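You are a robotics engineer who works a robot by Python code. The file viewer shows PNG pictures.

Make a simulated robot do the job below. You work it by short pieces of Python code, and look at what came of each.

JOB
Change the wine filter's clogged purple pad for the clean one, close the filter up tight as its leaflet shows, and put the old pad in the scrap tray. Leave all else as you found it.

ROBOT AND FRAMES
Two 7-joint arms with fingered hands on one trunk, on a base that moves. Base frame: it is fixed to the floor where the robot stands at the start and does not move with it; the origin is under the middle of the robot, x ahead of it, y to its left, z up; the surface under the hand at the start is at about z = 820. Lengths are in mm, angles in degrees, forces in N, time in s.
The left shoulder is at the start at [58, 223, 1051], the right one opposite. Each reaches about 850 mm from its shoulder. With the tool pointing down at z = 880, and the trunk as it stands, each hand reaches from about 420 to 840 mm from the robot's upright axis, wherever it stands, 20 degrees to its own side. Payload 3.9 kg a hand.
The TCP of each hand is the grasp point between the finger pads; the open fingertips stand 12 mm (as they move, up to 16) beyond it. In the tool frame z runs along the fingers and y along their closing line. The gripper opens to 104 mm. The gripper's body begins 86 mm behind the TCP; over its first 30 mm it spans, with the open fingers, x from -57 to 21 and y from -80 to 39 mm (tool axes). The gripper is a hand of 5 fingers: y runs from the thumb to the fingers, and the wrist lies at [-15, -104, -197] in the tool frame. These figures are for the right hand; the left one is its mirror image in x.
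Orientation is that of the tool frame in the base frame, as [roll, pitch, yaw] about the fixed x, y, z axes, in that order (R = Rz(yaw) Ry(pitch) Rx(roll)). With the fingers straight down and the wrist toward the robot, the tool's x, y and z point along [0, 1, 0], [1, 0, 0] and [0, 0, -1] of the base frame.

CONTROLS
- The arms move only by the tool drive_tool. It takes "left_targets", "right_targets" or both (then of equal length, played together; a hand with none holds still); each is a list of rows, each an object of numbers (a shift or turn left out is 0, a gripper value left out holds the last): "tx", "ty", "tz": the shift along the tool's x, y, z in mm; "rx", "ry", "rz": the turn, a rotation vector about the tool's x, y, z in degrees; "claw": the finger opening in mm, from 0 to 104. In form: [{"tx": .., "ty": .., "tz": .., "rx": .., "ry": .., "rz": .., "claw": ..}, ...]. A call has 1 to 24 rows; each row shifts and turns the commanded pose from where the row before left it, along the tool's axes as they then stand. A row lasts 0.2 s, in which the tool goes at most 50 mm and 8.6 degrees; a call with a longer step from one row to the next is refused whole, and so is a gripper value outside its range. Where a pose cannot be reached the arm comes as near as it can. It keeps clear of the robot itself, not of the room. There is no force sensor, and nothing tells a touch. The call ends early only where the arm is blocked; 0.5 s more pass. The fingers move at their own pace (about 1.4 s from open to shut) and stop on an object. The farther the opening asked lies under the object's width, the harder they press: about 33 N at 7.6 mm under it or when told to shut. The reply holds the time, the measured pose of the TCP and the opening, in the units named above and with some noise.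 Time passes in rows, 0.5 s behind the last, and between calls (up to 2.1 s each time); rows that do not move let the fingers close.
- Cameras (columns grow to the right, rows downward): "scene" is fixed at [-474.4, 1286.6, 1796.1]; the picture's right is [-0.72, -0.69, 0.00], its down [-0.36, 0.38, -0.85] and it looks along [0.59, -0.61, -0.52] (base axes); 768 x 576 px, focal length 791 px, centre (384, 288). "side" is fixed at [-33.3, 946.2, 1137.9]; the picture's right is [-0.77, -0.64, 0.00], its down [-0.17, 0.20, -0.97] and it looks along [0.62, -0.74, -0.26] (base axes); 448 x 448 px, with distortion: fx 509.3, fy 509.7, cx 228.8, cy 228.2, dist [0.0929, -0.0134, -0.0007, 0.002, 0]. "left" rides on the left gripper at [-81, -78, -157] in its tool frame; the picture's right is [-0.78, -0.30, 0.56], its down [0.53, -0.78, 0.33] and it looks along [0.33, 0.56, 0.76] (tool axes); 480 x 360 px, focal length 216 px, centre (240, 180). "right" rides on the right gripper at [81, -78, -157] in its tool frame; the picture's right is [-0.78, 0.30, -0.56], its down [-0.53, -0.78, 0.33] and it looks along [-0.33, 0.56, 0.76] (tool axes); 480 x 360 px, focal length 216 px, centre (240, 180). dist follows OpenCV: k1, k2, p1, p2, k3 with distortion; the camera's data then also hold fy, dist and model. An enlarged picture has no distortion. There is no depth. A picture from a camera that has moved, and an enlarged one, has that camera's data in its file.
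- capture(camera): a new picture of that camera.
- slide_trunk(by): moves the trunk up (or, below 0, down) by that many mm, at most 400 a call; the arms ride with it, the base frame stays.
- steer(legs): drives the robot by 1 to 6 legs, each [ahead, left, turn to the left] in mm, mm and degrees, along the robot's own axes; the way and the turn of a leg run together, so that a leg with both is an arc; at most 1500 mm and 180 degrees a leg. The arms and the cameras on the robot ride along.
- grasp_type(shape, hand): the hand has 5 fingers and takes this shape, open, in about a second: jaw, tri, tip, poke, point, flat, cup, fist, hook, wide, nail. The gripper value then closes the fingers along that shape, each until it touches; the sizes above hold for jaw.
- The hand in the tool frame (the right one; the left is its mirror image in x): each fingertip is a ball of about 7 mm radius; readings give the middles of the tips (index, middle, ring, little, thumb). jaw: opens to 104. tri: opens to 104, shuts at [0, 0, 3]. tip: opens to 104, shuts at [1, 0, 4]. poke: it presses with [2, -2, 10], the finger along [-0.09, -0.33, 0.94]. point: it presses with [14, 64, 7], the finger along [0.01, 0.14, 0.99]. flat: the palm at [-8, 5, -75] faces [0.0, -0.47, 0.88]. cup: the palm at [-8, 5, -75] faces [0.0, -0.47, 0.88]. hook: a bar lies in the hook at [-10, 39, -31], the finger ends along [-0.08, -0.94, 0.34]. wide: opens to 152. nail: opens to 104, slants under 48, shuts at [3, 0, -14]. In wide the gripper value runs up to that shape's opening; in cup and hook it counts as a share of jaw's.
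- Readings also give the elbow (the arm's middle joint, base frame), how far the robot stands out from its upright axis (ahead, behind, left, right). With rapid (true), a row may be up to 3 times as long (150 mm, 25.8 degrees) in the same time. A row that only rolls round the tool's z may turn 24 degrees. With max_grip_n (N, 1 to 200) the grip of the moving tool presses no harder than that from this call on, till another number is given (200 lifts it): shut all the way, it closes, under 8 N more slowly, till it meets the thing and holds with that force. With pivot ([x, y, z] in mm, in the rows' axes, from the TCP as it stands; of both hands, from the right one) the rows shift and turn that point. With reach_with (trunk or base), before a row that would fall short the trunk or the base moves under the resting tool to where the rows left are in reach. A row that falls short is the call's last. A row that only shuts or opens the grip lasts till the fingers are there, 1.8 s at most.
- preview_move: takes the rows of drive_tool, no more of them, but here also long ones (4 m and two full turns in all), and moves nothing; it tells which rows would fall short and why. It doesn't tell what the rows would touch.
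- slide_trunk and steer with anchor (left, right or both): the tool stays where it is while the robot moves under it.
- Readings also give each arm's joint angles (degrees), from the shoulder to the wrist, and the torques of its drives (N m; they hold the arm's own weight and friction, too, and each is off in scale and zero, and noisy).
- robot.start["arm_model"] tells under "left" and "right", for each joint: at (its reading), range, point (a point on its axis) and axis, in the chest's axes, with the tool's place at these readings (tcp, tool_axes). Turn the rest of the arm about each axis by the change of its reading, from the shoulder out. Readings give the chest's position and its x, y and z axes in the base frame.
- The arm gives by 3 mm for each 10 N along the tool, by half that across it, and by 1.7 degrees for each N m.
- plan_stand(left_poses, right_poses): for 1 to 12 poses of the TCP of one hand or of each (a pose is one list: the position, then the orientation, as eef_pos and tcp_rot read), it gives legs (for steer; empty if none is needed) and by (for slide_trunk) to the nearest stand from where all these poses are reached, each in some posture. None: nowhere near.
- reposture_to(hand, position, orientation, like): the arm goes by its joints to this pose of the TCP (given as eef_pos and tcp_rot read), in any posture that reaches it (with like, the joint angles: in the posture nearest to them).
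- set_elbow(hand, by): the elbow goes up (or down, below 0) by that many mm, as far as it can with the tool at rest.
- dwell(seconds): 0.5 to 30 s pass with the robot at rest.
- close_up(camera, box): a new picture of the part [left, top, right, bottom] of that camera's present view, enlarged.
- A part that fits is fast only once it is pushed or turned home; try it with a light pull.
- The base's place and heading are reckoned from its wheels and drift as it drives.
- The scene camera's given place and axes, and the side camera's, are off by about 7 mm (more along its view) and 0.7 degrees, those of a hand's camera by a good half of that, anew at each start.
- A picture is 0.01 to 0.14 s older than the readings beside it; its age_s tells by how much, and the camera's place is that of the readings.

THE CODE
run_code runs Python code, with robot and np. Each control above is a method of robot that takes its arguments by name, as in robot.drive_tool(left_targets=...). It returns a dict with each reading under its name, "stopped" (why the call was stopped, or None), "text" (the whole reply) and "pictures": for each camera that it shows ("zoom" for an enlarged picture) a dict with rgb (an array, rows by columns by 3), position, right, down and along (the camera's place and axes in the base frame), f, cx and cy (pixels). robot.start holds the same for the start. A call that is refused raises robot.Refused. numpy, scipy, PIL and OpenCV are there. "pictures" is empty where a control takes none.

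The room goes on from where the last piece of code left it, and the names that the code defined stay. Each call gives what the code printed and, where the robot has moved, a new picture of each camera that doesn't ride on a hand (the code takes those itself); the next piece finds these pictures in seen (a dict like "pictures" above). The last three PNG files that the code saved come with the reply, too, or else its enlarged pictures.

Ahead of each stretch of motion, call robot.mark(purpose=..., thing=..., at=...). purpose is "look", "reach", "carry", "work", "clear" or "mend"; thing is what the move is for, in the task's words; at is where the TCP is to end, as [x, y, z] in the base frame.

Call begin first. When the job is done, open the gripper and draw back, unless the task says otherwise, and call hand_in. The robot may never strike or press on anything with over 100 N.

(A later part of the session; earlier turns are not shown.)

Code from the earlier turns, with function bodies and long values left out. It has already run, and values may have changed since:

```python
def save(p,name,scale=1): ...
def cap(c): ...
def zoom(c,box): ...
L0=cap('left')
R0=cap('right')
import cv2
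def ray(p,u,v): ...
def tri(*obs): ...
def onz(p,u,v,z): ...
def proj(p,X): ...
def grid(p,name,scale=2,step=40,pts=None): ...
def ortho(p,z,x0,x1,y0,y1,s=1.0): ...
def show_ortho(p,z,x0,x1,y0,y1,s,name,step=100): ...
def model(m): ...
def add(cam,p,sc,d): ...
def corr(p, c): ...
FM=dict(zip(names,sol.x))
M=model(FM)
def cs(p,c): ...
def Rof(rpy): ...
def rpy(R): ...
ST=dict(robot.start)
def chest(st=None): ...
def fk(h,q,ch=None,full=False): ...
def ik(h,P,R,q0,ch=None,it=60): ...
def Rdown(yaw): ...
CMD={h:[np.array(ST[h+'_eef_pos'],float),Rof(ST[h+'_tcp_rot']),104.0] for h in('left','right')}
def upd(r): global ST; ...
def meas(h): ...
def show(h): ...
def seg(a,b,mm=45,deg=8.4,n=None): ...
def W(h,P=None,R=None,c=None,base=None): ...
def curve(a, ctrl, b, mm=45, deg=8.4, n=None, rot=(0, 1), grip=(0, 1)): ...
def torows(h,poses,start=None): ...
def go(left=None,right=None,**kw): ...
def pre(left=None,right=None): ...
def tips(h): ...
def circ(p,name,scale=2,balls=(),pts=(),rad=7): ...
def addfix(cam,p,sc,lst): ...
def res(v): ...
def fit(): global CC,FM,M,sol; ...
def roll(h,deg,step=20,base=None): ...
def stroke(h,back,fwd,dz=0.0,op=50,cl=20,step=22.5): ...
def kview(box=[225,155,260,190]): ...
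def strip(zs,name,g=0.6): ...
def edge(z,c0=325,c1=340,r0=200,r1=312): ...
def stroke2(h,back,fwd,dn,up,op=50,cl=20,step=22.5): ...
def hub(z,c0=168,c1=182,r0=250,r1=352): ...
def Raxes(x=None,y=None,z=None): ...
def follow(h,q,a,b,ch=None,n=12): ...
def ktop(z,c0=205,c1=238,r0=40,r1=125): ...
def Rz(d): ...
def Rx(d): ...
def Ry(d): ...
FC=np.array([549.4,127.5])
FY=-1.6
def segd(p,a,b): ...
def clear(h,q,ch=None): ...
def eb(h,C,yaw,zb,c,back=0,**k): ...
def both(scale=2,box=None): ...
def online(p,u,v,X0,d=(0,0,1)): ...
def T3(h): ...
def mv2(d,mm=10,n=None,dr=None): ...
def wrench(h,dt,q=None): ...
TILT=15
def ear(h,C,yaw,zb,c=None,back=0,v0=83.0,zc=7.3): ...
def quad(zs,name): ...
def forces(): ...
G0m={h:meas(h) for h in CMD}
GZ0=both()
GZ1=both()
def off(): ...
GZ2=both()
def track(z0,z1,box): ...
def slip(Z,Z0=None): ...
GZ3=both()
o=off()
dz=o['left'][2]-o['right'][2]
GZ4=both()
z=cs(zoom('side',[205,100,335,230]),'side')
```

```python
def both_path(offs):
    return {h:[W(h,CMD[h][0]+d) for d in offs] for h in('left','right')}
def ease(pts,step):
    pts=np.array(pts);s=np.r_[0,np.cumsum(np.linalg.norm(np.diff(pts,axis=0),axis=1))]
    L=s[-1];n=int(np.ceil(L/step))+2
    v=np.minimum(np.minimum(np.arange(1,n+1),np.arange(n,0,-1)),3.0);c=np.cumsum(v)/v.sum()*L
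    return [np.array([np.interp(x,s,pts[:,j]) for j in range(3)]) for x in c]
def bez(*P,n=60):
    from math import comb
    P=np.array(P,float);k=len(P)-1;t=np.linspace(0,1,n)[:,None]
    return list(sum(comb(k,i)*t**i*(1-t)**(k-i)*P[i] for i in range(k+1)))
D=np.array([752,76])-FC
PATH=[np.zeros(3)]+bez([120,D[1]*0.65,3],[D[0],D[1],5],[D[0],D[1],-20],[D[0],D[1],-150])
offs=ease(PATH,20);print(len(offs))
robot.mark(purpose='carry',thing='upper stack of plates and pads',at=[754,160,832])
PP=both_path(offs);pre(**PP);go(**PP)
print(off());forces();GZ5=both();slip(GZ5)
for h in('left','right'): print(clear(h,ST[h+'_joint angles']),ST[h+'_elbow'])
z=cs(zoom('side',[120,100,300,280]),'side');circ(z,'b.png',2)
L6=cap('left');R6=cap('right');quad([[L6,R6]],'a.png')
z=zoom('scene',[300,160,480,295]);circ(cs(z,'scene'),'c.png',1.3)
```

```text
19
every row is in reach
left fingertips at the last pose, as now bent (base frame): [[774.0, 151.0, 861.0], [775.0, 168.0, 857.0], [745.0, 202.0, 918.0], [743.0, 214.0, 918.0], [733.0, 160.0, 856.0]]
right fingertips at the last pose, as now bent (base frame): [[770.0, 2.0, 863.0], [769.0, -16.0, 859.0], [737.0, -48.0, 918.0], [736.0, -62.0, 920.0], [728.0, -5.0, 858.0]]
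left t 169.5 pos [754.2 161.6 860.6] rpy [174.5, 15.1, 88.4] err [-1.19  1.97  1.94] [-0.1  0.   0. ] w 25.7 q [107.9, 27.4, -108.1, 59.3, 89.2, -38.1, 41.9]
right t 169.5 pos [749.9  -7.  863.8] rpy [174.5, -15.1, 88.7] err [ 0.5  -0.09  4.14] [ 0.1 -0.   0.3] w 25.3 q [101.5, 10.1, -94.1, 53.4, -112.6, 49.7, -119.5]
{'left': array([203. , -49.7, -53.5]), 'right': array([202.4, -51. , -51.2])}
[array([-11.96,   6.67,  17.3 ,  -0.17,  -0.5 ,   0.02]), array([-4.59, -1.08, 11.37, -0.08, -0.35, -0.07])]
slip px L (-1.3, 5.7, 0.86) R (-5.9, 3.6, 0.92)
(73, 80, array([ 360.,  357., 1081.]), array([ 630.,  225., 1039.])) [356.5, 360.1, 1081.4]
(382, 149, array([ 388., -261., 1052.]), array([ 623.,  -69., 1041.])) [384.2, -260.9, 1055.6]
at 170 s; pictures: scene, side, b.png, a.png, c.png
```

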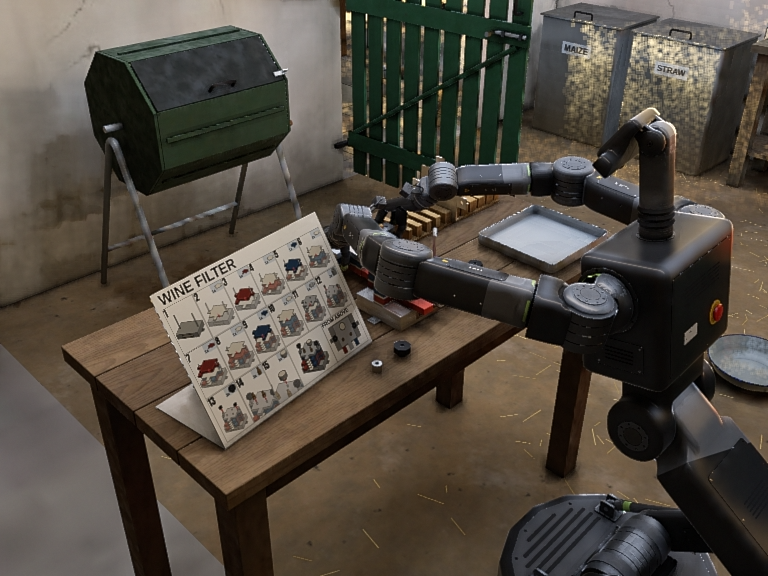

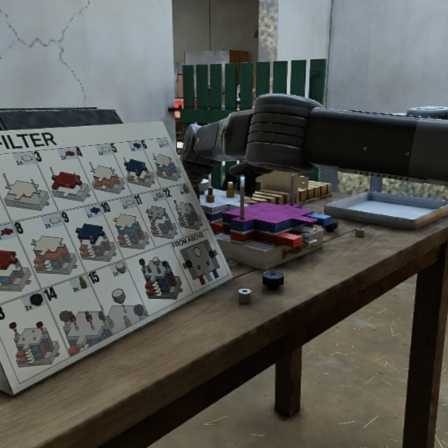

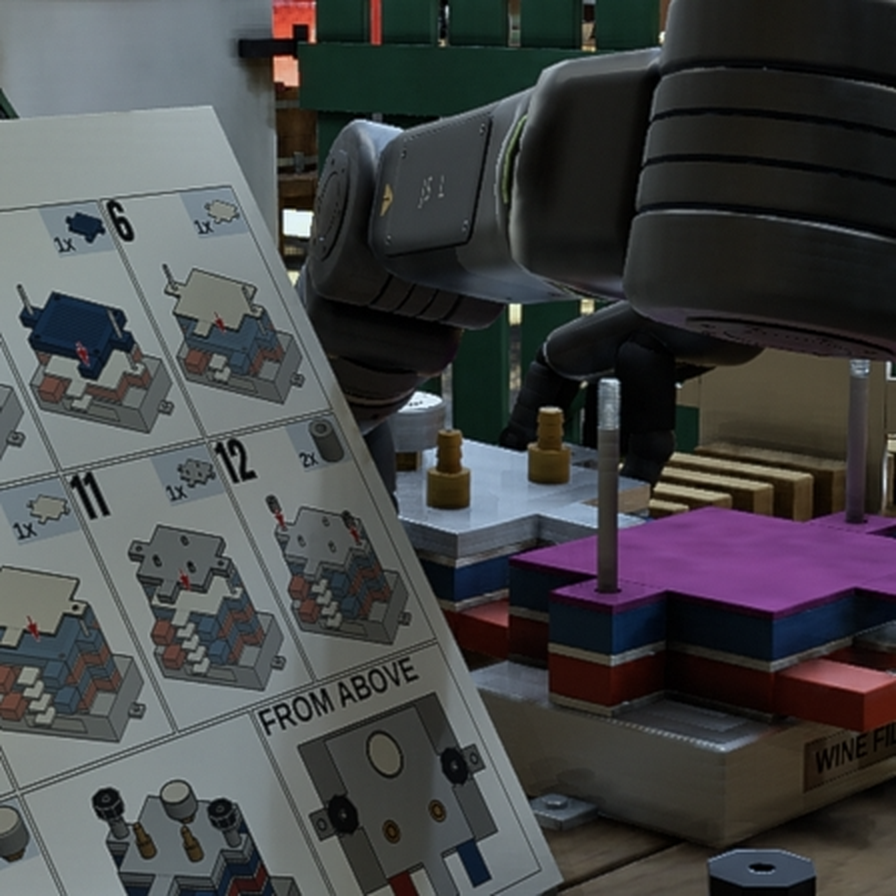

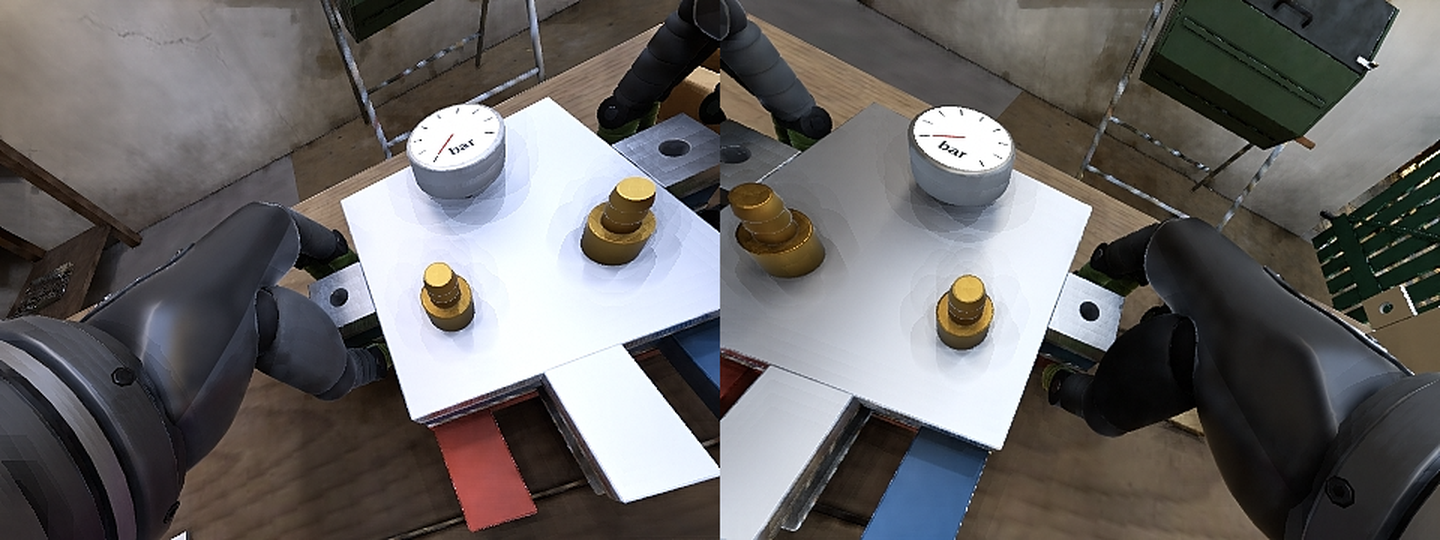

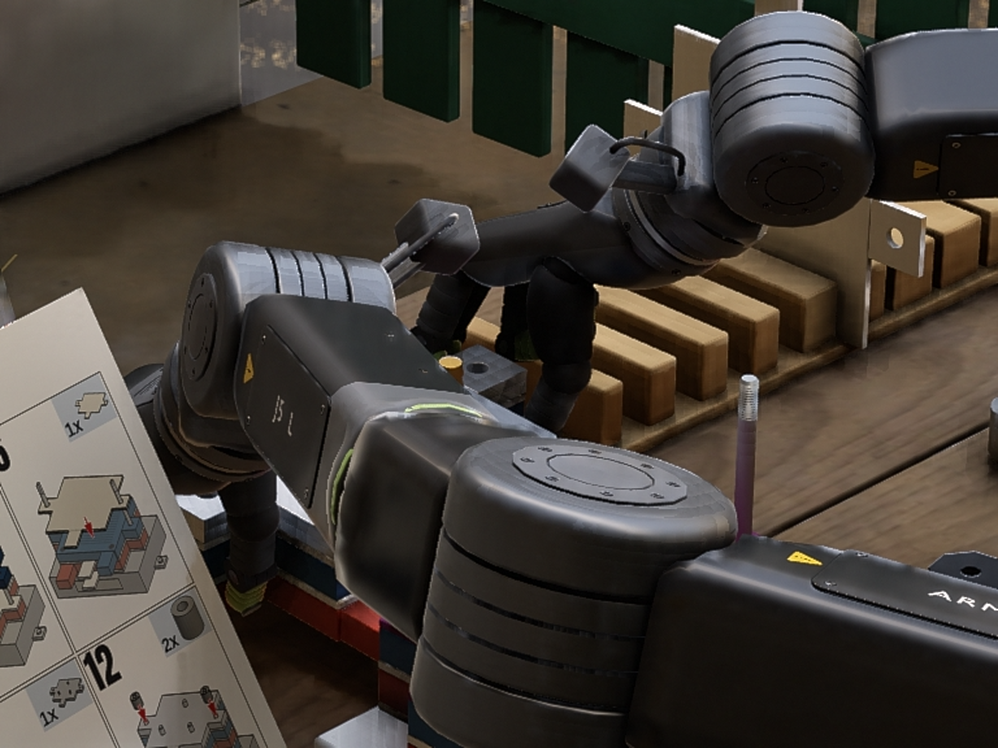

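```python
TQ0={h:np.array(ST[h+'_joint torques']) for h in('left','right')}
ds=np.array([8,15,20,23.5,26,28,29.5,31])
go(left=[W('left',CMD['left'][0]+[0,0,-d]) for d in ds],right=[W('right',CMD['right'][0]+[0,0,-d*33/31]) for d in ds])
print(off());forces();GZ6=both();slip(GZ6)
print(T3('left'),T3('right'))
z=cs(zoom('side',[160,130,300,270]),'side');circ(z,'b.png',2)
quad([GZ5,GZ6],'a.png')
z=zoom('scene',[320,230,400,290]);circ(cs(z,'scene'),'c.png',1.3)
```

```text
left t 171.4 pos [752.6 159.6 833.7] rpy [174.5, 15.1, 88.3] err [-2.79 -0.03  6.04] [-0.1  0.  -0.1] w 26.9 q [104.9, 26.5, -109.2, 57.5, 88.9, -35.1, 41.7]
right t 171.4 pos [749.3  -7.3 833.6] rpy [174.8, -15.3, 88.7] err [-0.1  -0.39  6.94] [0.31 0.28 0.38] w 26.4 q [98.3, 9.1, -95.0, 51.1, -113.7, 46.8, -119.7]
{'left': array([201.4, -51.7, -80.4]), 'right': array([201.8, -51.3, -81.4])}
[array([ 0.08, -1.77, -9.44, -0.03,  0.05, -0.04]), array([ 5.36,  3.52, -8.99, -0.24,  0.27, -0.02])]
slip px L (-1.8, -0.9, 0.9) R (-2.4, -0.7, 0.94)
[array([772.15, 150.28, 833.56]), array([774.23, 167.11, 829.37]), array([731.74, 158.96, 829.05])] [array([769.09,   1.98, 834.05]), array([769.24, -15.63, 828.66]), array([728.16,  -3.99, 828.94])]
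at 171 s; pictures: scene, side, b.png, a.png, c.png
```

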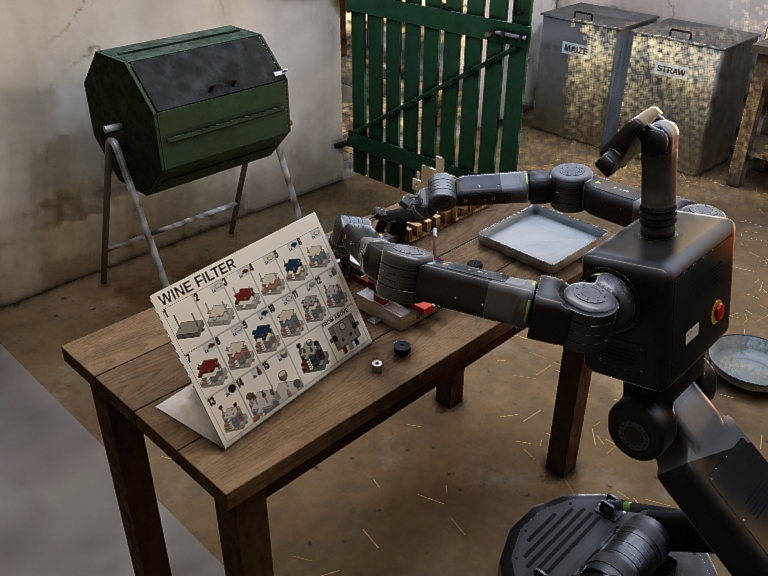

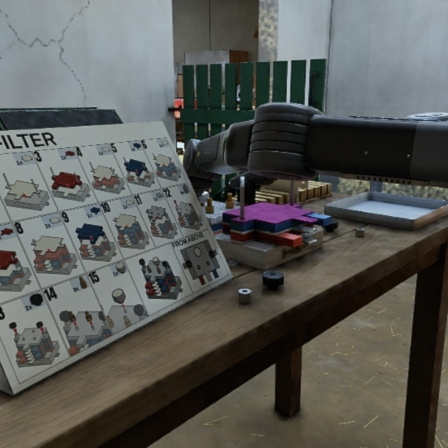

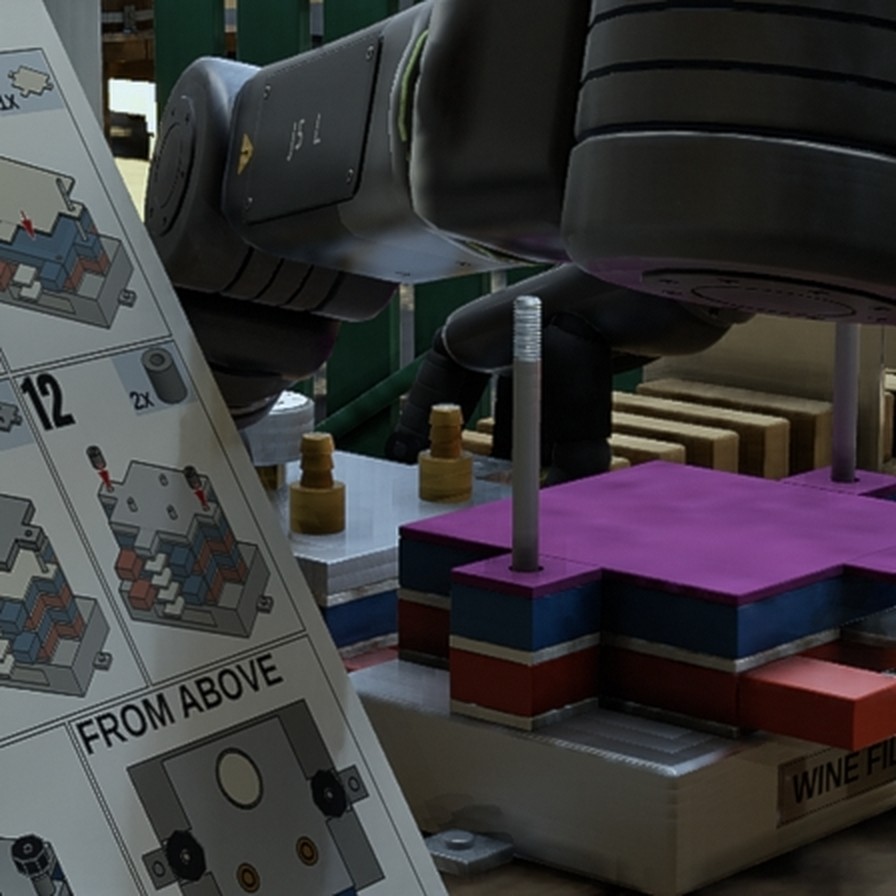

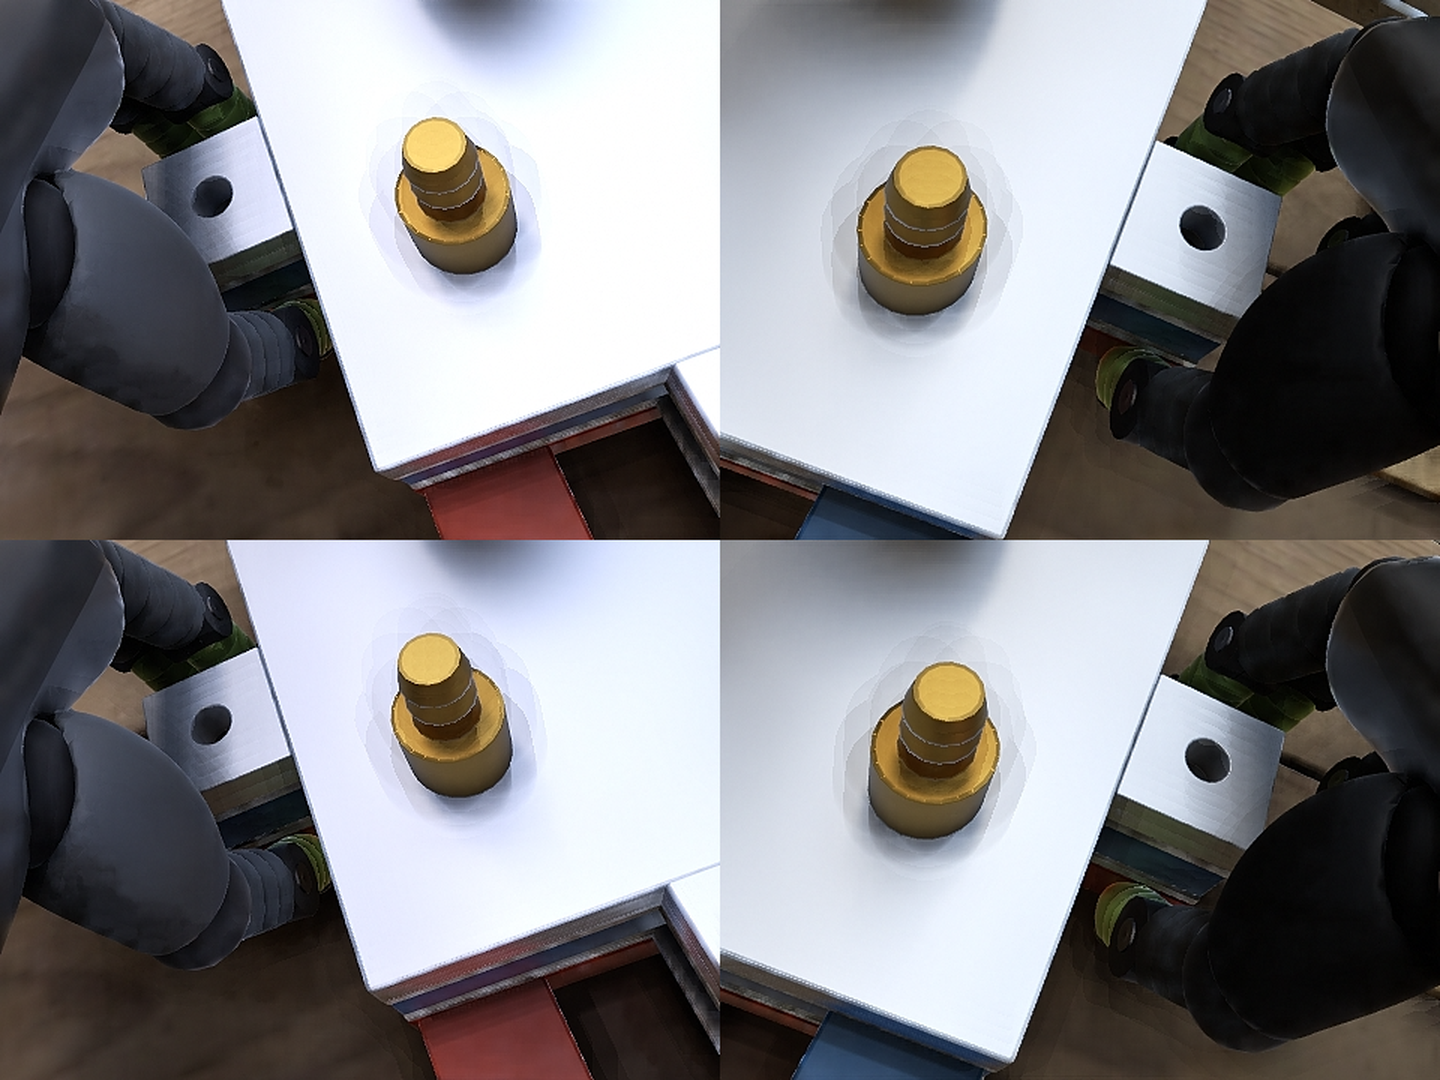

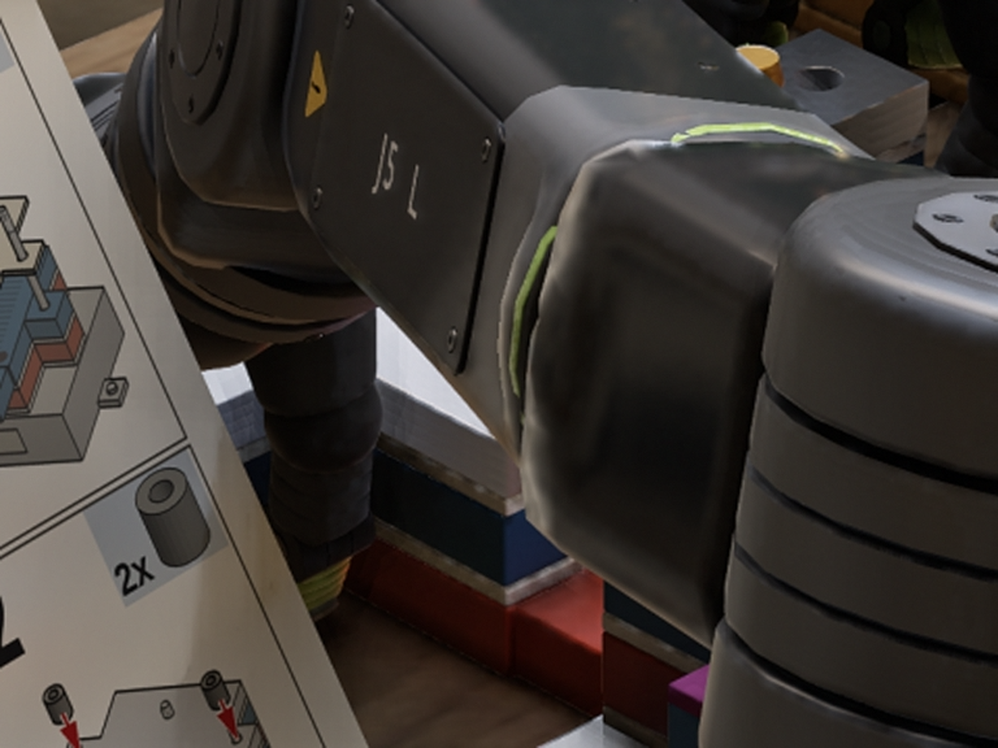

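```python
G2={h:[CMD[h][0].copy(),CMD[h][1].copy(),CMD[h][2]] for h in CMD};G2m={h:meas(h) for h in CMD}
robot.mark(purpose='clear',thing='upper stack of plates and pads',at=[660,180,1060])
PP={}
for h in('left','right'):
    a=W(h,CMD[h][0]+[0,0,2.0],c=48);p=[a,a]
    p+=seg(a,W(h,a[0]+Rz(FY)@Rx((-1 if h=='left' else 1)*TILT)@np.array([0,0,58.]),base=a),n=3);PP[h]=p
go(**PP,max_grip_n=200)
GZ7=both();L7=cap('left');R7=cap('right');quad([[L7,R7]],'a.png')
pl=curve(CMD['left'],[[750,175,1040]],W('left',[660,180,1060],Rdown(45)),n=9,rot=(0.15,1))
pr=curve(CMD['right'],[[740,-25,1020]],W('right',[670,-60,1070],Rdown(88)@Rx(-25)),n=9,rot=(0.15,1))
pre(left=pl,right=pr)
q,w=follow('right',np.array(ST['right_joint angles']),[*meas('right'),0],pr[-1]);print(q)
def flipq(q): qf=np.array(q,float)+[0,0,0,0,180,0,180];qf[5]*=-1;return qf
def devi(q,q1):
    a,b=fk('right',q)[0],fk('right',q1)[0];P=[fk('right',q+(q1-q)*t)[0] for t in np.linspace(0,1,9)]
    return round(max(segd(p,a,b) for p in P)),np.array(P).round(0)
for P,R in(([465,130,1040],Rdown(178.4)),([520,0,1070],Rdown(150)),([560,-60,1070],Rdown(130))):
    q1,w=follow('right',flipq(q),[*fk('right',q),0],[np.array(P,float),R,0]);print(q1,w,devi(q,q1))
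```

```text
left t 172.8 pos [754.3 176.5 889.5] rpy [174.4, 15.0, 88.6] err [-1.51  1.86  3.82] [-0.   -0.1   0.23] w 47.6 q [110.6, 28.5, -108.1, 58.0, 93.9, -40.3, 37.1]
right t 172.8 pos [749.5 -21.5 888.6] rpy [174.6, -15.3, 88.7] err [0.52 0.42 3.92] [0.3  0.09 0.33] w 47.7 q [103.5, 11.8, -92.8, 53.9, -110.3, 51.6, -122.2]
every row is in reach
left fingertips at the last pose, as now bent (base frame): [[676.0, 153.0, 1058.0], [688.0, 165.0, 1058.0], [673.0, 202.0, 1121.0], [680.0, 212.0, 1126.0], [637.0, 203.0, 1059.0]]
right fingertips at the last pose, as now bent (base frame): [[700.0, -53.0, 1082.0], [700.0, -71.0, 1082.0], [639.0, -85.0, 1122.0], [635.0, -97.0, 1126.0], [641.0, -60.0, 1056.0]]
[ 125.04   22.71  -96.43   87.48 -125.77   71.53 -105.67]
[116.83   7.02 -77.92  76.38 113.04 -71.42 -15.36] 0.011063023323413662 (271, array([[ 670.,  -60., 1070.],
       [ 598.,   68., 1057.],
       [ 532.,  159., 1128.],
       [ 523.,  190., 1232.],
       [ 575.,  173., 1297.],
       [ 643.,  142., 1276.],
       [ 662.,  127., 1183.],
       [ 596.,  131., 1083.],
       [ 465.,  130., 1040.]]))
[122.1   25.48 -81.14  85.58 106.25 -72.24   4.9 ] 0.004662577427062543 (272, array([[ 670.,  -60., 1070.],
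       [ 605.,   51., 1064.],
       [ 548.,  126., 1138.],
       [ 544.,  139., 1245.],
       [ 594.,   99., 1314.],
       [ 660.,   43., 1302.],
       [ 684.,    5., 1220.],
       [ 635.,   -3., 1123.],
       [ 520.,   -0., 1070.]]))
[124.17  30.76 -84.86  85.89  98.21 -73.24  19.18] 0.0021880619435054494 (276, array([[ 670.,  -60., 1070.],
       [ 611.,   43., 1066.],
       [ 562.,  112., 1140.],
       [ 562.,  119., 1244.],
       [ 612.,   71., 1313.],
       [ 675.,    3., 1305.],
       [ 702.,  -49., 1228.],
       [ 662.,  -66., 1131.],
       [ 560.,  -60., 1070.]]))
at 173 s; pictures: scene, side, a.png
```

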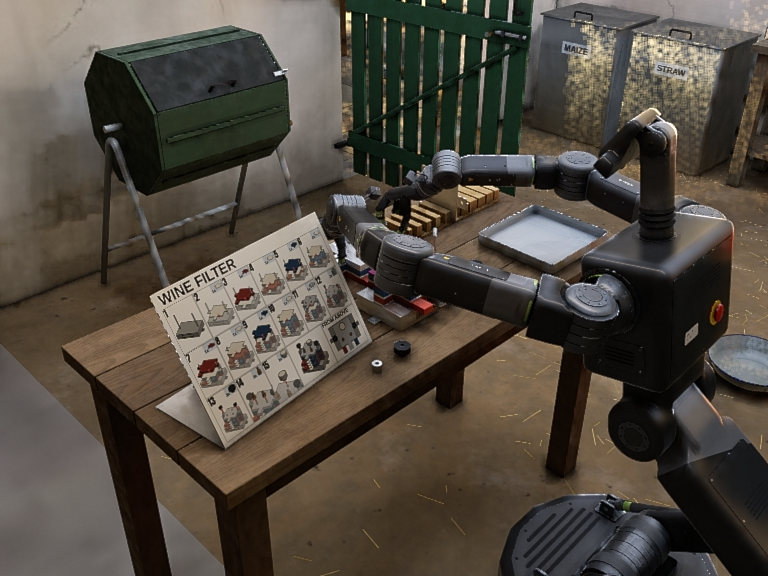

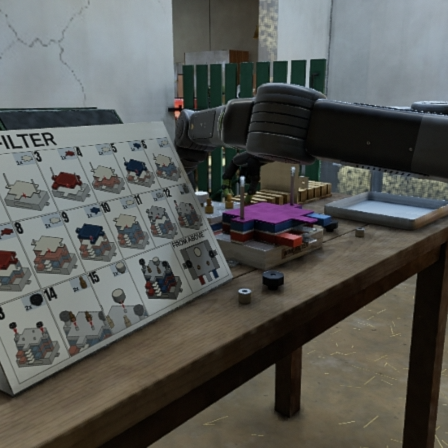

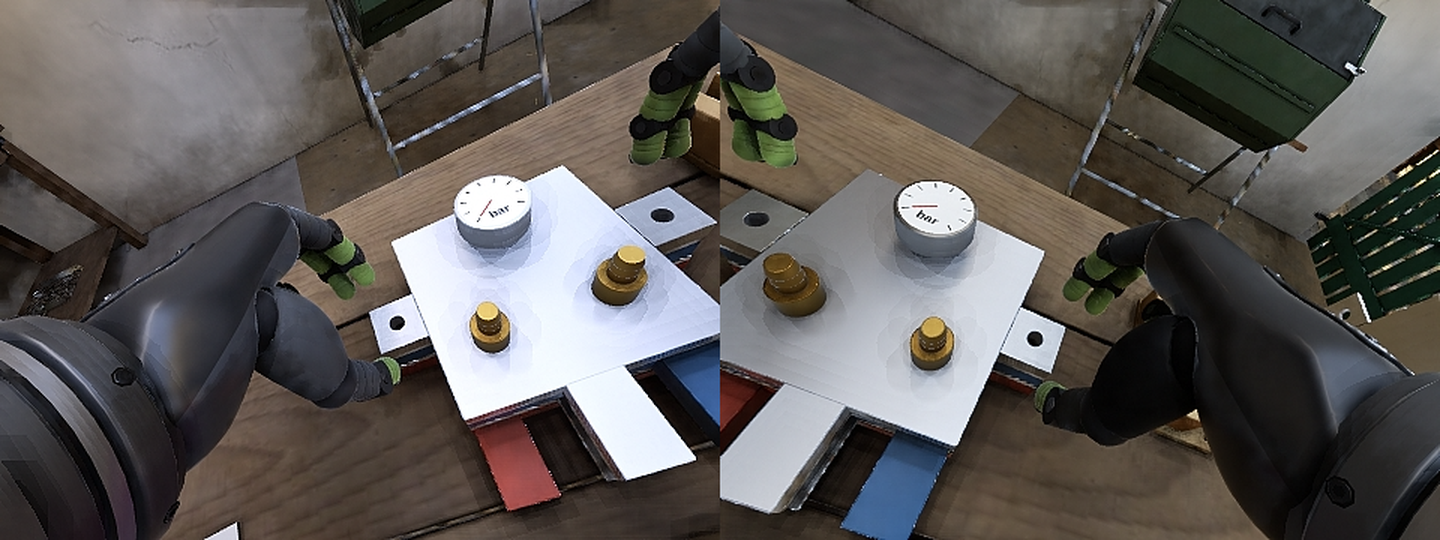

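```python
def nullscan(h,P,R,q0,ch):
    out=[]
    for sgn in(1,-1):
        q,e=ik(h,P,R,q0,ch)
        for k in range(14):
            p,r,pts,ax=fk(h,q,ch,True);J=np.vstack([np.cross(ax,p-pts).T,200*ax.T]);n=np.linalg.svd(J)[2][-1]
            if n[2]*sgn<0:n=-n
            if e<1 and k%2==0: out.append((q.round(0),pts[3].round(0)))
            q,e=ik(h,P,R,q+n*12,ch)
    out.sort(key=lambda o:o[0][2]);return out
cp,cR=chest();q=np.array(ST['right_joint angles'])
RR=Rz(-1)@Raxes(y=[1,0,0],z=[0,1,0])
for d in([130,0,0],[160,0,0],[150,-60,0]):
  ch=(cp+d,cR)
  for lab,P,R in(('tab',[465,130,902],Rdown(178.4)),('tabup',[465,130,1000],Rdown(178.4)),('rack',[791,-262,977],RR)):
    qq,w=follow('right',q,[*fk('right',q,ch),0],[np.array(P,float),R,0],ch)
    o=nullscan('right',np.array(P,float),R,qq,ch);print(d,lab,round(w,1),qq.round(0))
    for x in o[::3]: print('     ',*x)
print(robot.plan_stand(right_poses=[[791,-262,977,*rpy(RR)],[791,-262,1030,*rpy(RR)],[465,130,902,180,0,178.4]])['text'])
```

```text
[130, 0, 0] tab 0.0 [ 110.   13.  -89.  113.  -89.   53. -165.]
      [ 131.    9. -109.  113.  -71.   31. -171.] [ 475. -258. 1208.]
      [ 131.    9. -109.  113.  -71.   31. -171.] [ 475. -258. 1208.]
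      [ 110.   13.  -89.  113.  -89.   53. -165.] [ 512. -276. 1098.]
      [  84.    7.  -65.  113. -105.   81. -169.] [ 510. -243.  962.]
      [  77.    3.  -58.  113. -109.   89. -171.] [ 499. -223.  927.]
[130, 0, 0] tabup 0.0 [ 117.   12.  -78.  107.  -77.   63. -169.]
      [ 123.   13.  -85.  107.  -71.   56. -171.] [ 490. -277. 1174.]
      [ 123.   13.  -85.  107.  -71.   56. -171.] [ 490. -277. 1174.]
      [ 117.   12.  -78.  107.  -77.   63. -169.] [ 503. -271. 1141.]
      [  94.    2.  -54.  107.  -96.   90. -167.] [ 520. -216. 1019.]
      [  80.  -11.  -41.  107. -109.  109. -171.] [ 499. -151.  951.]
[130, 0, 0] rack 0.0 [  65.   50.  -42.   66.  -35.   47. -169.]
      [  66.   51.  -45.   66.  -32.   47. -171.] [ 381. -469.  936.]
      [  66.   51.  -45.   66.  -32.   47. -171.] [ 381. -469.  936.]
      [  65.   50.  -42.   66.  -35.   47. -169.] [ 382. -466.  930.]
      [  56.   37.  -13.   66.  -65.   59. -157.] [ 395. -419.  876.]
      [  60.   12.   29.   66. -108.   87. -155.] [ 448. -300.  853.]
[160, 0, 0] tab 0.0 [ 111.   12.  -89.  118.  -92.   53. -158.]
      [ 143.    4. -117.  118.  -62.   19. -171.] [ 469. -230. 1262.]
      [ 143.    4. -117.  118.  -62.   19. -171.] [ 469. -230. 1262.]
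      [ 111.   12.  -89.  118.  -92.   53. -158.] [ 541. -271. 1107.]
      [  85.    6.  -66.  118. -106.   81. -163.] [ 541. -239.  965.]
      [  67.   -5.  -51.  118. -118.  102. -171.] [ 500. -179.  876.]
[160, 0, 0] tabup 0.0 [ 118.   11.  -78.  112.  -78.   62. -163.]
      [ 136.   13.  -95.  112.  -61.   44. -171.] [ 485. -275. 1235.]
      [ 136.   13.  -95.  112.  -61.   44. -171.] [ 485. -275. 1235.]
      [ 118.   11.  -78.  112.  -78.   62. -163.] [ 530. -269. 1150.]
      [  94.    1.  -55.  112.  -95.   90. -161.] [ 550. -212. 1024.]
      [  78.  -15.  -39.  112. -112.  114. -167.] [ 518. -128.  939.]
[160, 0, 0] rack 0.0 [  61.   56.  -42.   75.  -32.   43. -169.]
      [  62.   57.  -45.   75.  -29.   43. -171.] [ 383. -489.  937.]
      [  62.   57.  -45.   75.  -29.   43. -171.] [ 383. -489.  937.]
      [  61.   56.  -42.   75.  -32.   43. -169.] [ 383. -487.  932.]
      [  50.   43.  -13.   75.  -61.   55. -155.] [ 395. -442.  870.]
      [  54.   14.   26.   75. -102.   86. -150.] [ 453. -311.  829.]
[150, -60, 0] tab 0.0 [ 110.    1.  -89.  106.  -92.   53. -159.]
      [ 139.   -4. -113.  106.  -61.   23. -171.] [ 472. -242. 1242.]
      [ 139.   -4. -113.  106.  -61.   23. -171.] [ 472. -242. 1242.]
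      [ 110.    1.  -89.  106.  -92.   53. -159.] [ 535. -272. 1103.]
      [  85.   -4.  -67.  106. -109.   81. -165.] [ 528. -242.  965.]
      [  73.  -10.  -57.  106. -119.   94. -171.] [ 501. -208.  907.]
[150, -60, 0] tabup 0.0 [ 118.    1.  -78.  100.  -80.   62. -164.]
      [ 134.    2.  -94.  100.  -62.   46. -171.] [ 486. -276. 1226.]
      [ 134.    2.  -94.  100.  -62.   46. -171.] [ 486. -276. 1226.]
      [ 118.    1.  -78.  100.  -80.   62. -164.] [ 524. -270. 1148.]
      [  94.   -9.  -56.  100. -101.   89. -164.] [ 533. -217. 1024.]
      [  80.  -21.  -43.  100. -118.  109. -171.] [ 500. -154.  954.]
[150, -60, 0] rack 0.0 [  61.   51.  -43.   80.  -40.   36. -163.]
      [  67.   54.  -54.   80.  -28.   33. -171.] [ 392. -539.  943.]
      [  67.   54.  -54.   80.  -28.   33. -171.] [ 392. -539.  943.]
      [  61.   51.  -43.   80.  -40.   36. -163.] [ 392. -529.  920.]
      [  51.   37.  -16.   80.  -69.   50. -149.] [ 399. -478.  857.]
      [  53.    7.   24.   80. -108.   82. -148.] [ 447. -332.  820.]
solution.py:74: UserWarning: Gimbal lock detected. Setting third angle to zero since it is not possible to uniquely determine all angles.
legs: [[150.0, -75.0, 0.0]]
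by: 0.0
at 173 s; pictures: scene, side
```

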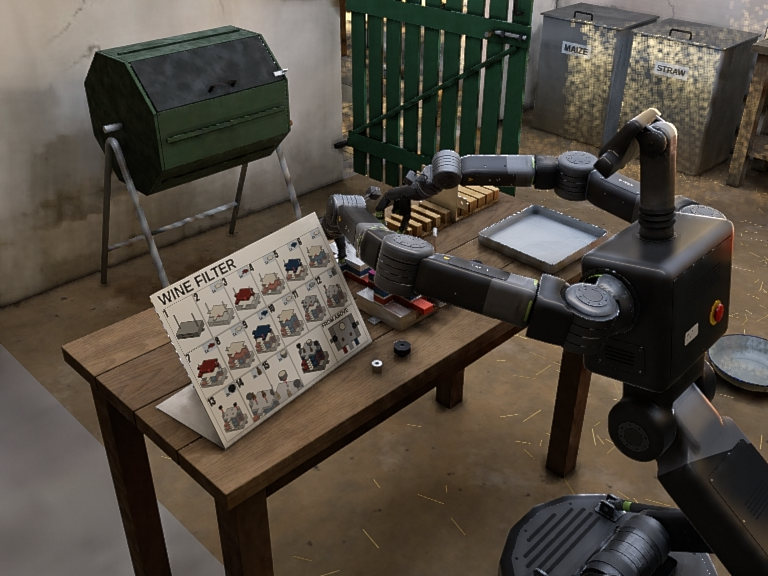

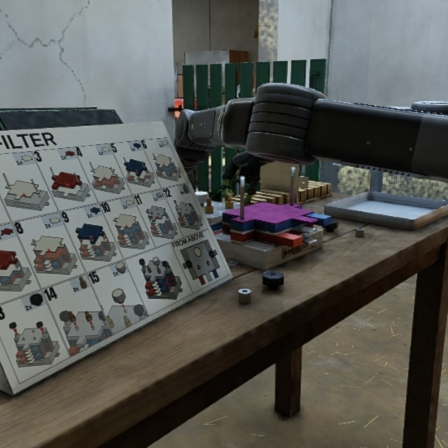

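```python
S=cs(seen['scene'],'scene')
print('leg',[onz(S,u,v,0).round(0) for u,v in((546,468),(563,478),(577,468))],'back leg',onz(S,450,408,0).round(0))
for z in(250,300,350): print(z,[onz(S,u,v,z).round(0) for u,v in((498,570),(512,525),(548,502),(600,493))],[round(np.linalg.norm(onz(S,u,v,z)[:2])) for u,v in((498,570),(512,525),(548,502),(600,493))])
print('L0 base',[ (z,onz(cs(L0,'left'),431,320,z).round(0),onz(cs(R0,'right'),60,304,z).round(0)) for z in(250,300,350)])
Z=zoom('scene',[440,240,768,576]);circ(cs(Z,'scene'),'a.png',1.3,pts=[[x,y,z] for x in(100,130,160) for y in(150,) for z in(900,1150)])
```

```text
leg [array([ 435., -417.,    0.]), array([ 371., -416.,    0.]), array([ 363., -485.,   -0.])] back leg [ 843. -434.    0.]
250 [array([200., 185., 250.]), array([257.,  49., 250.]), array([235., -79., 250.]), array([ 154., -200.,  250.])] [273, 262, 248, 253]
300 [array([179., 220., 300.]), array([234.,  89., 300.]), array([212., -35., 300.]), array([ 134., -152.,  300.])] [284, 250, 215, 203]
350 [array([157., 256., 350.]), array([211., 129., 350.]), array([190.,   9., 350.]), array([ 113., -104.,  350.])] [300, 247, 190, 154]
L0 base [(250, array([208., 189., 250.]), array([273.,  49., 250.])), (300, array([215., 189., 300.]), array([278.,  49., 300.])), (350, array([222., 189., 350.]), array([283.,  48., 350.]))]
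at 173 s; pictures: a.png
```

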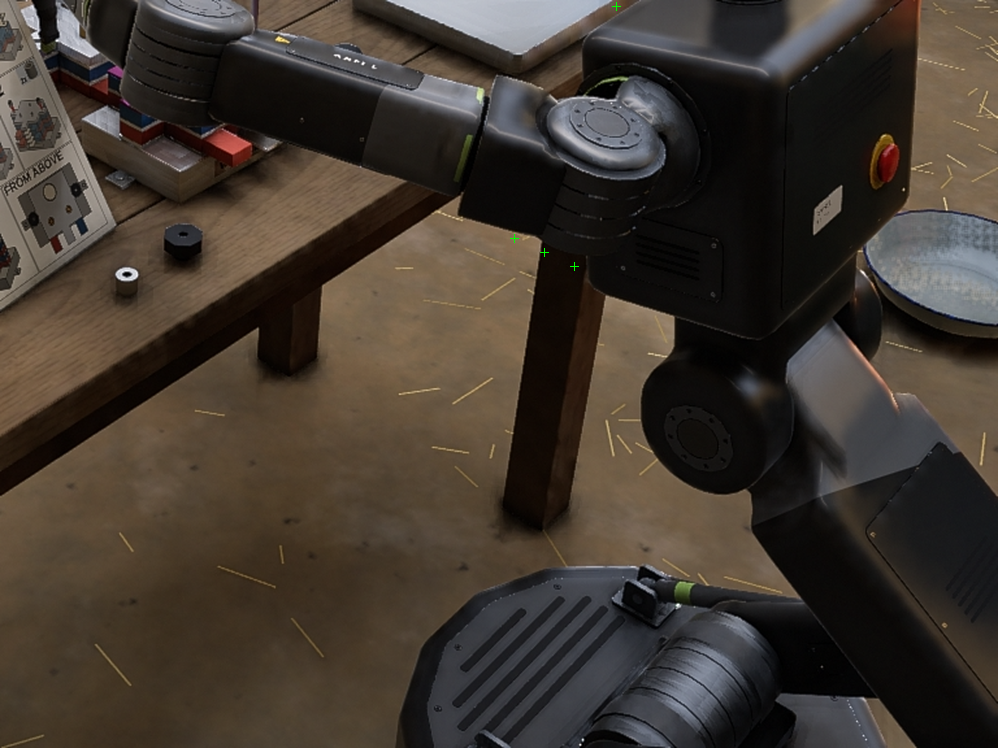

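```python
robot.mark(purpose='reach',thing='purple pad',at=[465,130,902])
pr=curve(CMD['right'],[[740,-25,1040]],W('right',[620,-10,1050],Rdown(115)),n=9,rot=(0.15,1))
pre(left=pl,right=pr);go(left=pl,right=pr)
r=upd(robot.steer(legs=[[150,-75,0]],anchor='both'));print(r['text'])
L8=cap('left');circ(cs(L8,'left'),'a.png',2,[],[[552,209.4,983.5],[546.8,45.8,983.5],[552,209.4,903.7],[546.8,45.8,903.7]])
```

```text
every row is in reach
left fingertips at the last pose, as now bent (base frame): [[676.0, 153.0, 1058.0], [688.0, 165.0, 1058.0], [673.0, 202.0, 1121.0], [680.0, 212.0, 1126.0], [637.0, 203.0, 1059.0]]
right fingertips at the last pose, as now bent (base frame): [[644.0, 10.0, 1049.0], [652.0, -6.0, 1049.0], [624.0, -37.0, 1110.0], [629.0, -48.0, 1116.0], [590.0, -26.0, 1050.0]]
left t 175.2 pos [ 658.7  180.2 1062.6] rpy [179.9, -0.1, 45.1] err [-1.3  0.2  2.6] [ 0.   -0.14  0.1 ] w 48.1 q [120.8, 30.9, -90.4, 56.0, 110.9, -73.5, -18.1]
right t 175.2 pos [ 620.1  -10.7 1053.2] rpy [180.0, -0.2, 115.3] err [ 0.1 -0.7  3.2] [0.18 0.08 0.3 ] w 48.2 q [119.4, 17.6, -85.4, 71.7, -94.0, 73.8, -148.0]
t: 179.6
left_eef_pos: [658.7, 181.3, 1063.0]
left_tcp_rot: [179.8, 0.1, 45.4]
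left_grip_width: 48.1
left_shape: tri
left_fingertips: [[-7.9, 30.6, 3.8], [9.8, 30.2, 4.0], [24.7, -7.1, -55.4], [38.1, -8.8, -61.8], [-0.5, -32.4, 2.9]]
left_joint angles: [124.7, 60.3, -86.9, 95.8, 109.5, -76.5, -5.3]
left_joint torques: [12.07, -2.69, 7.85, -0.36, 0.09, 0.69, 0.18]
left_elbow: [365.6, 424.4, 1136.1]
right_eef_pos: [620.0, -9.6, 1053.8]
right_tcp_rot: [179.9, -0.3, 115.4]
right_grip_width: 48.2
right_shape: tri
right_fingertips: [[8.5, 30.4, 4.3], [-8.8, 30.7, 4.2], [-24.8, -6.9, -55.7], [-36.7, -8.1, -61.6], [0.0, -33.5, 2.9]]
right_joint angles: [124.9, 15.6, -83.8, 98.6, -95.6, 80.0, -118.2]
right_joint torques: [13.37, 1.51, 8.83, -0.17, -0.49, -0.43, 0.11]
right_elbow: [494.6, -361.5, 1198.4]
trunk travel left (down, up): [-180.0, 211.0]
robot x, y, heading: [151.4, -74.1, -0.0]
stands out: [568.0, 422.0, 567.0, 347.0]
chest position: [167.8, -73.6, 1063.2]
chest axes: [[0.987, 0.0026, -0.1605], [-0.0029, 1.0, -0.0015], [0.1604, 0.0019, 0.987]]
at 180 s; pictures: scene, side, a.png
```

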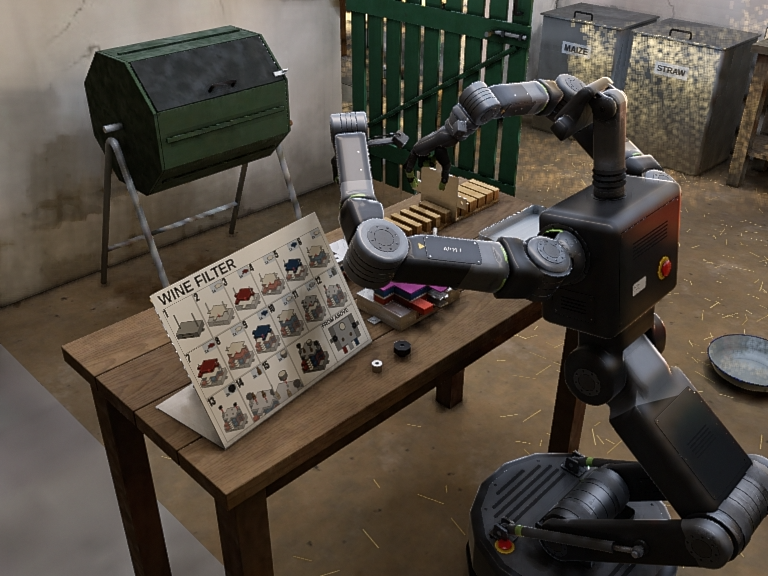

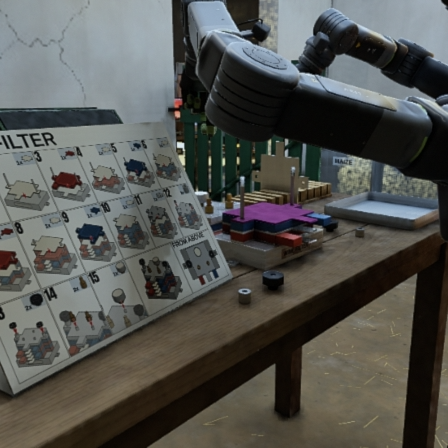

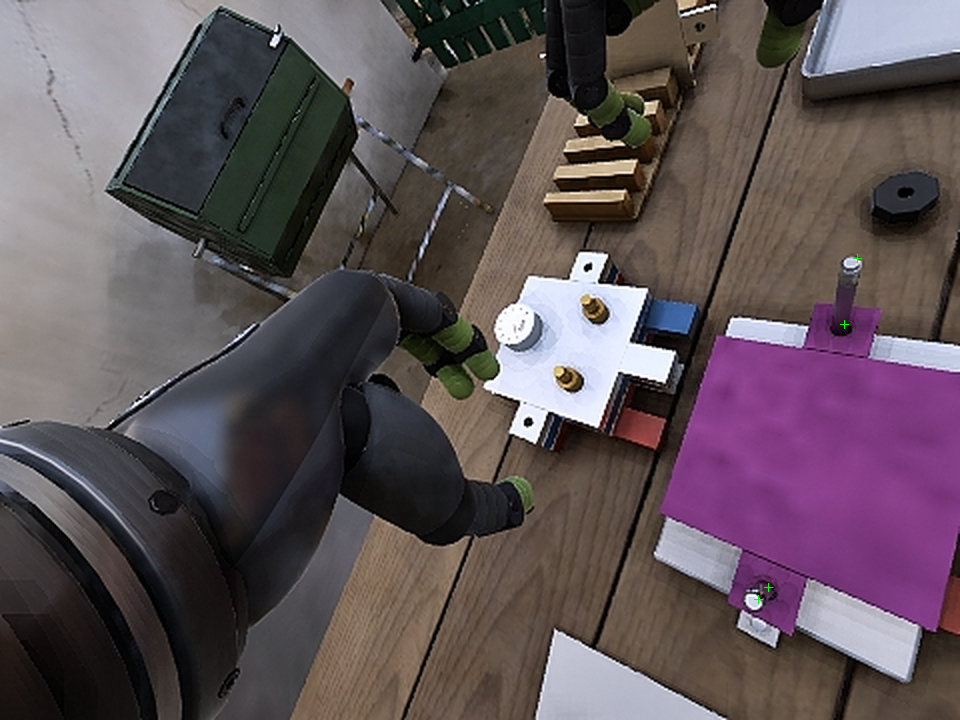

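```python
RT=Rdown(180+FY)@Rx(-1.7)
TAB=np.r_[FC,0]+Rz(FY)@np.array([-86,0,901.6])
robot.mark(purpose='reach',thing='purple pad',at=list(TAB+[0,0,3.7]))
p=curve(CMD['right'],[[500,90,1050],[TAB[0],TAB[1],1040]],W('right',TAB+[0,0,26],RT,35),mm=35,rot=(0,0.85))
pre(right=p);go(right=p)
z=cs(zoom('right',[150,150,310,310]),'right');M=model(FM)
tabpts=[np.r_[FC,0]+Rz(FY)@np.array([u,v,903.7]) for u in(-65.3,-105.2) for v in(-13.5,13.5)]
circ(z,'a.png',2,T3('right'),tabpts);ZTAB=z
z=cs(zoom('side',[260,160,350,250]),'side');circ(z,'b.png',2,T3('right'),tabpts)
print(ST['right_fingertips'],ST['right_elbow'])
```

```text
every row is in reach
right fingertips at the last pose, as now bent (base frame): [[456.0, 162.0, 929.0], [473.0, 162.0, 929.0], [488.0, 121.0, 988.0], [500.0, 120.0, 994.0], [463.0, 98.0, 928.0]]
right t 182.5 pos [465.4 131.4 931.5] rpy [178.0, 0.1, 178.9] err [1.97 1.5  3.9 ] [ 0.3  -0.11  0.5 ] w 34.4 q [104.9, 0.2, -82.3, 103.8, -94.3, 58.5, -161.6]
[[8.8, 25.2, 3.5], [-8.9, 23.3, 4.2], [-25.2, -6.8, -54.6], [-36.7, -8.1, -61.6], [0.2, -24.8, 3.1]] [531.7, -278.4, 1091.9]
at 183 s; pictures: scene, side, a.png, b.png
```

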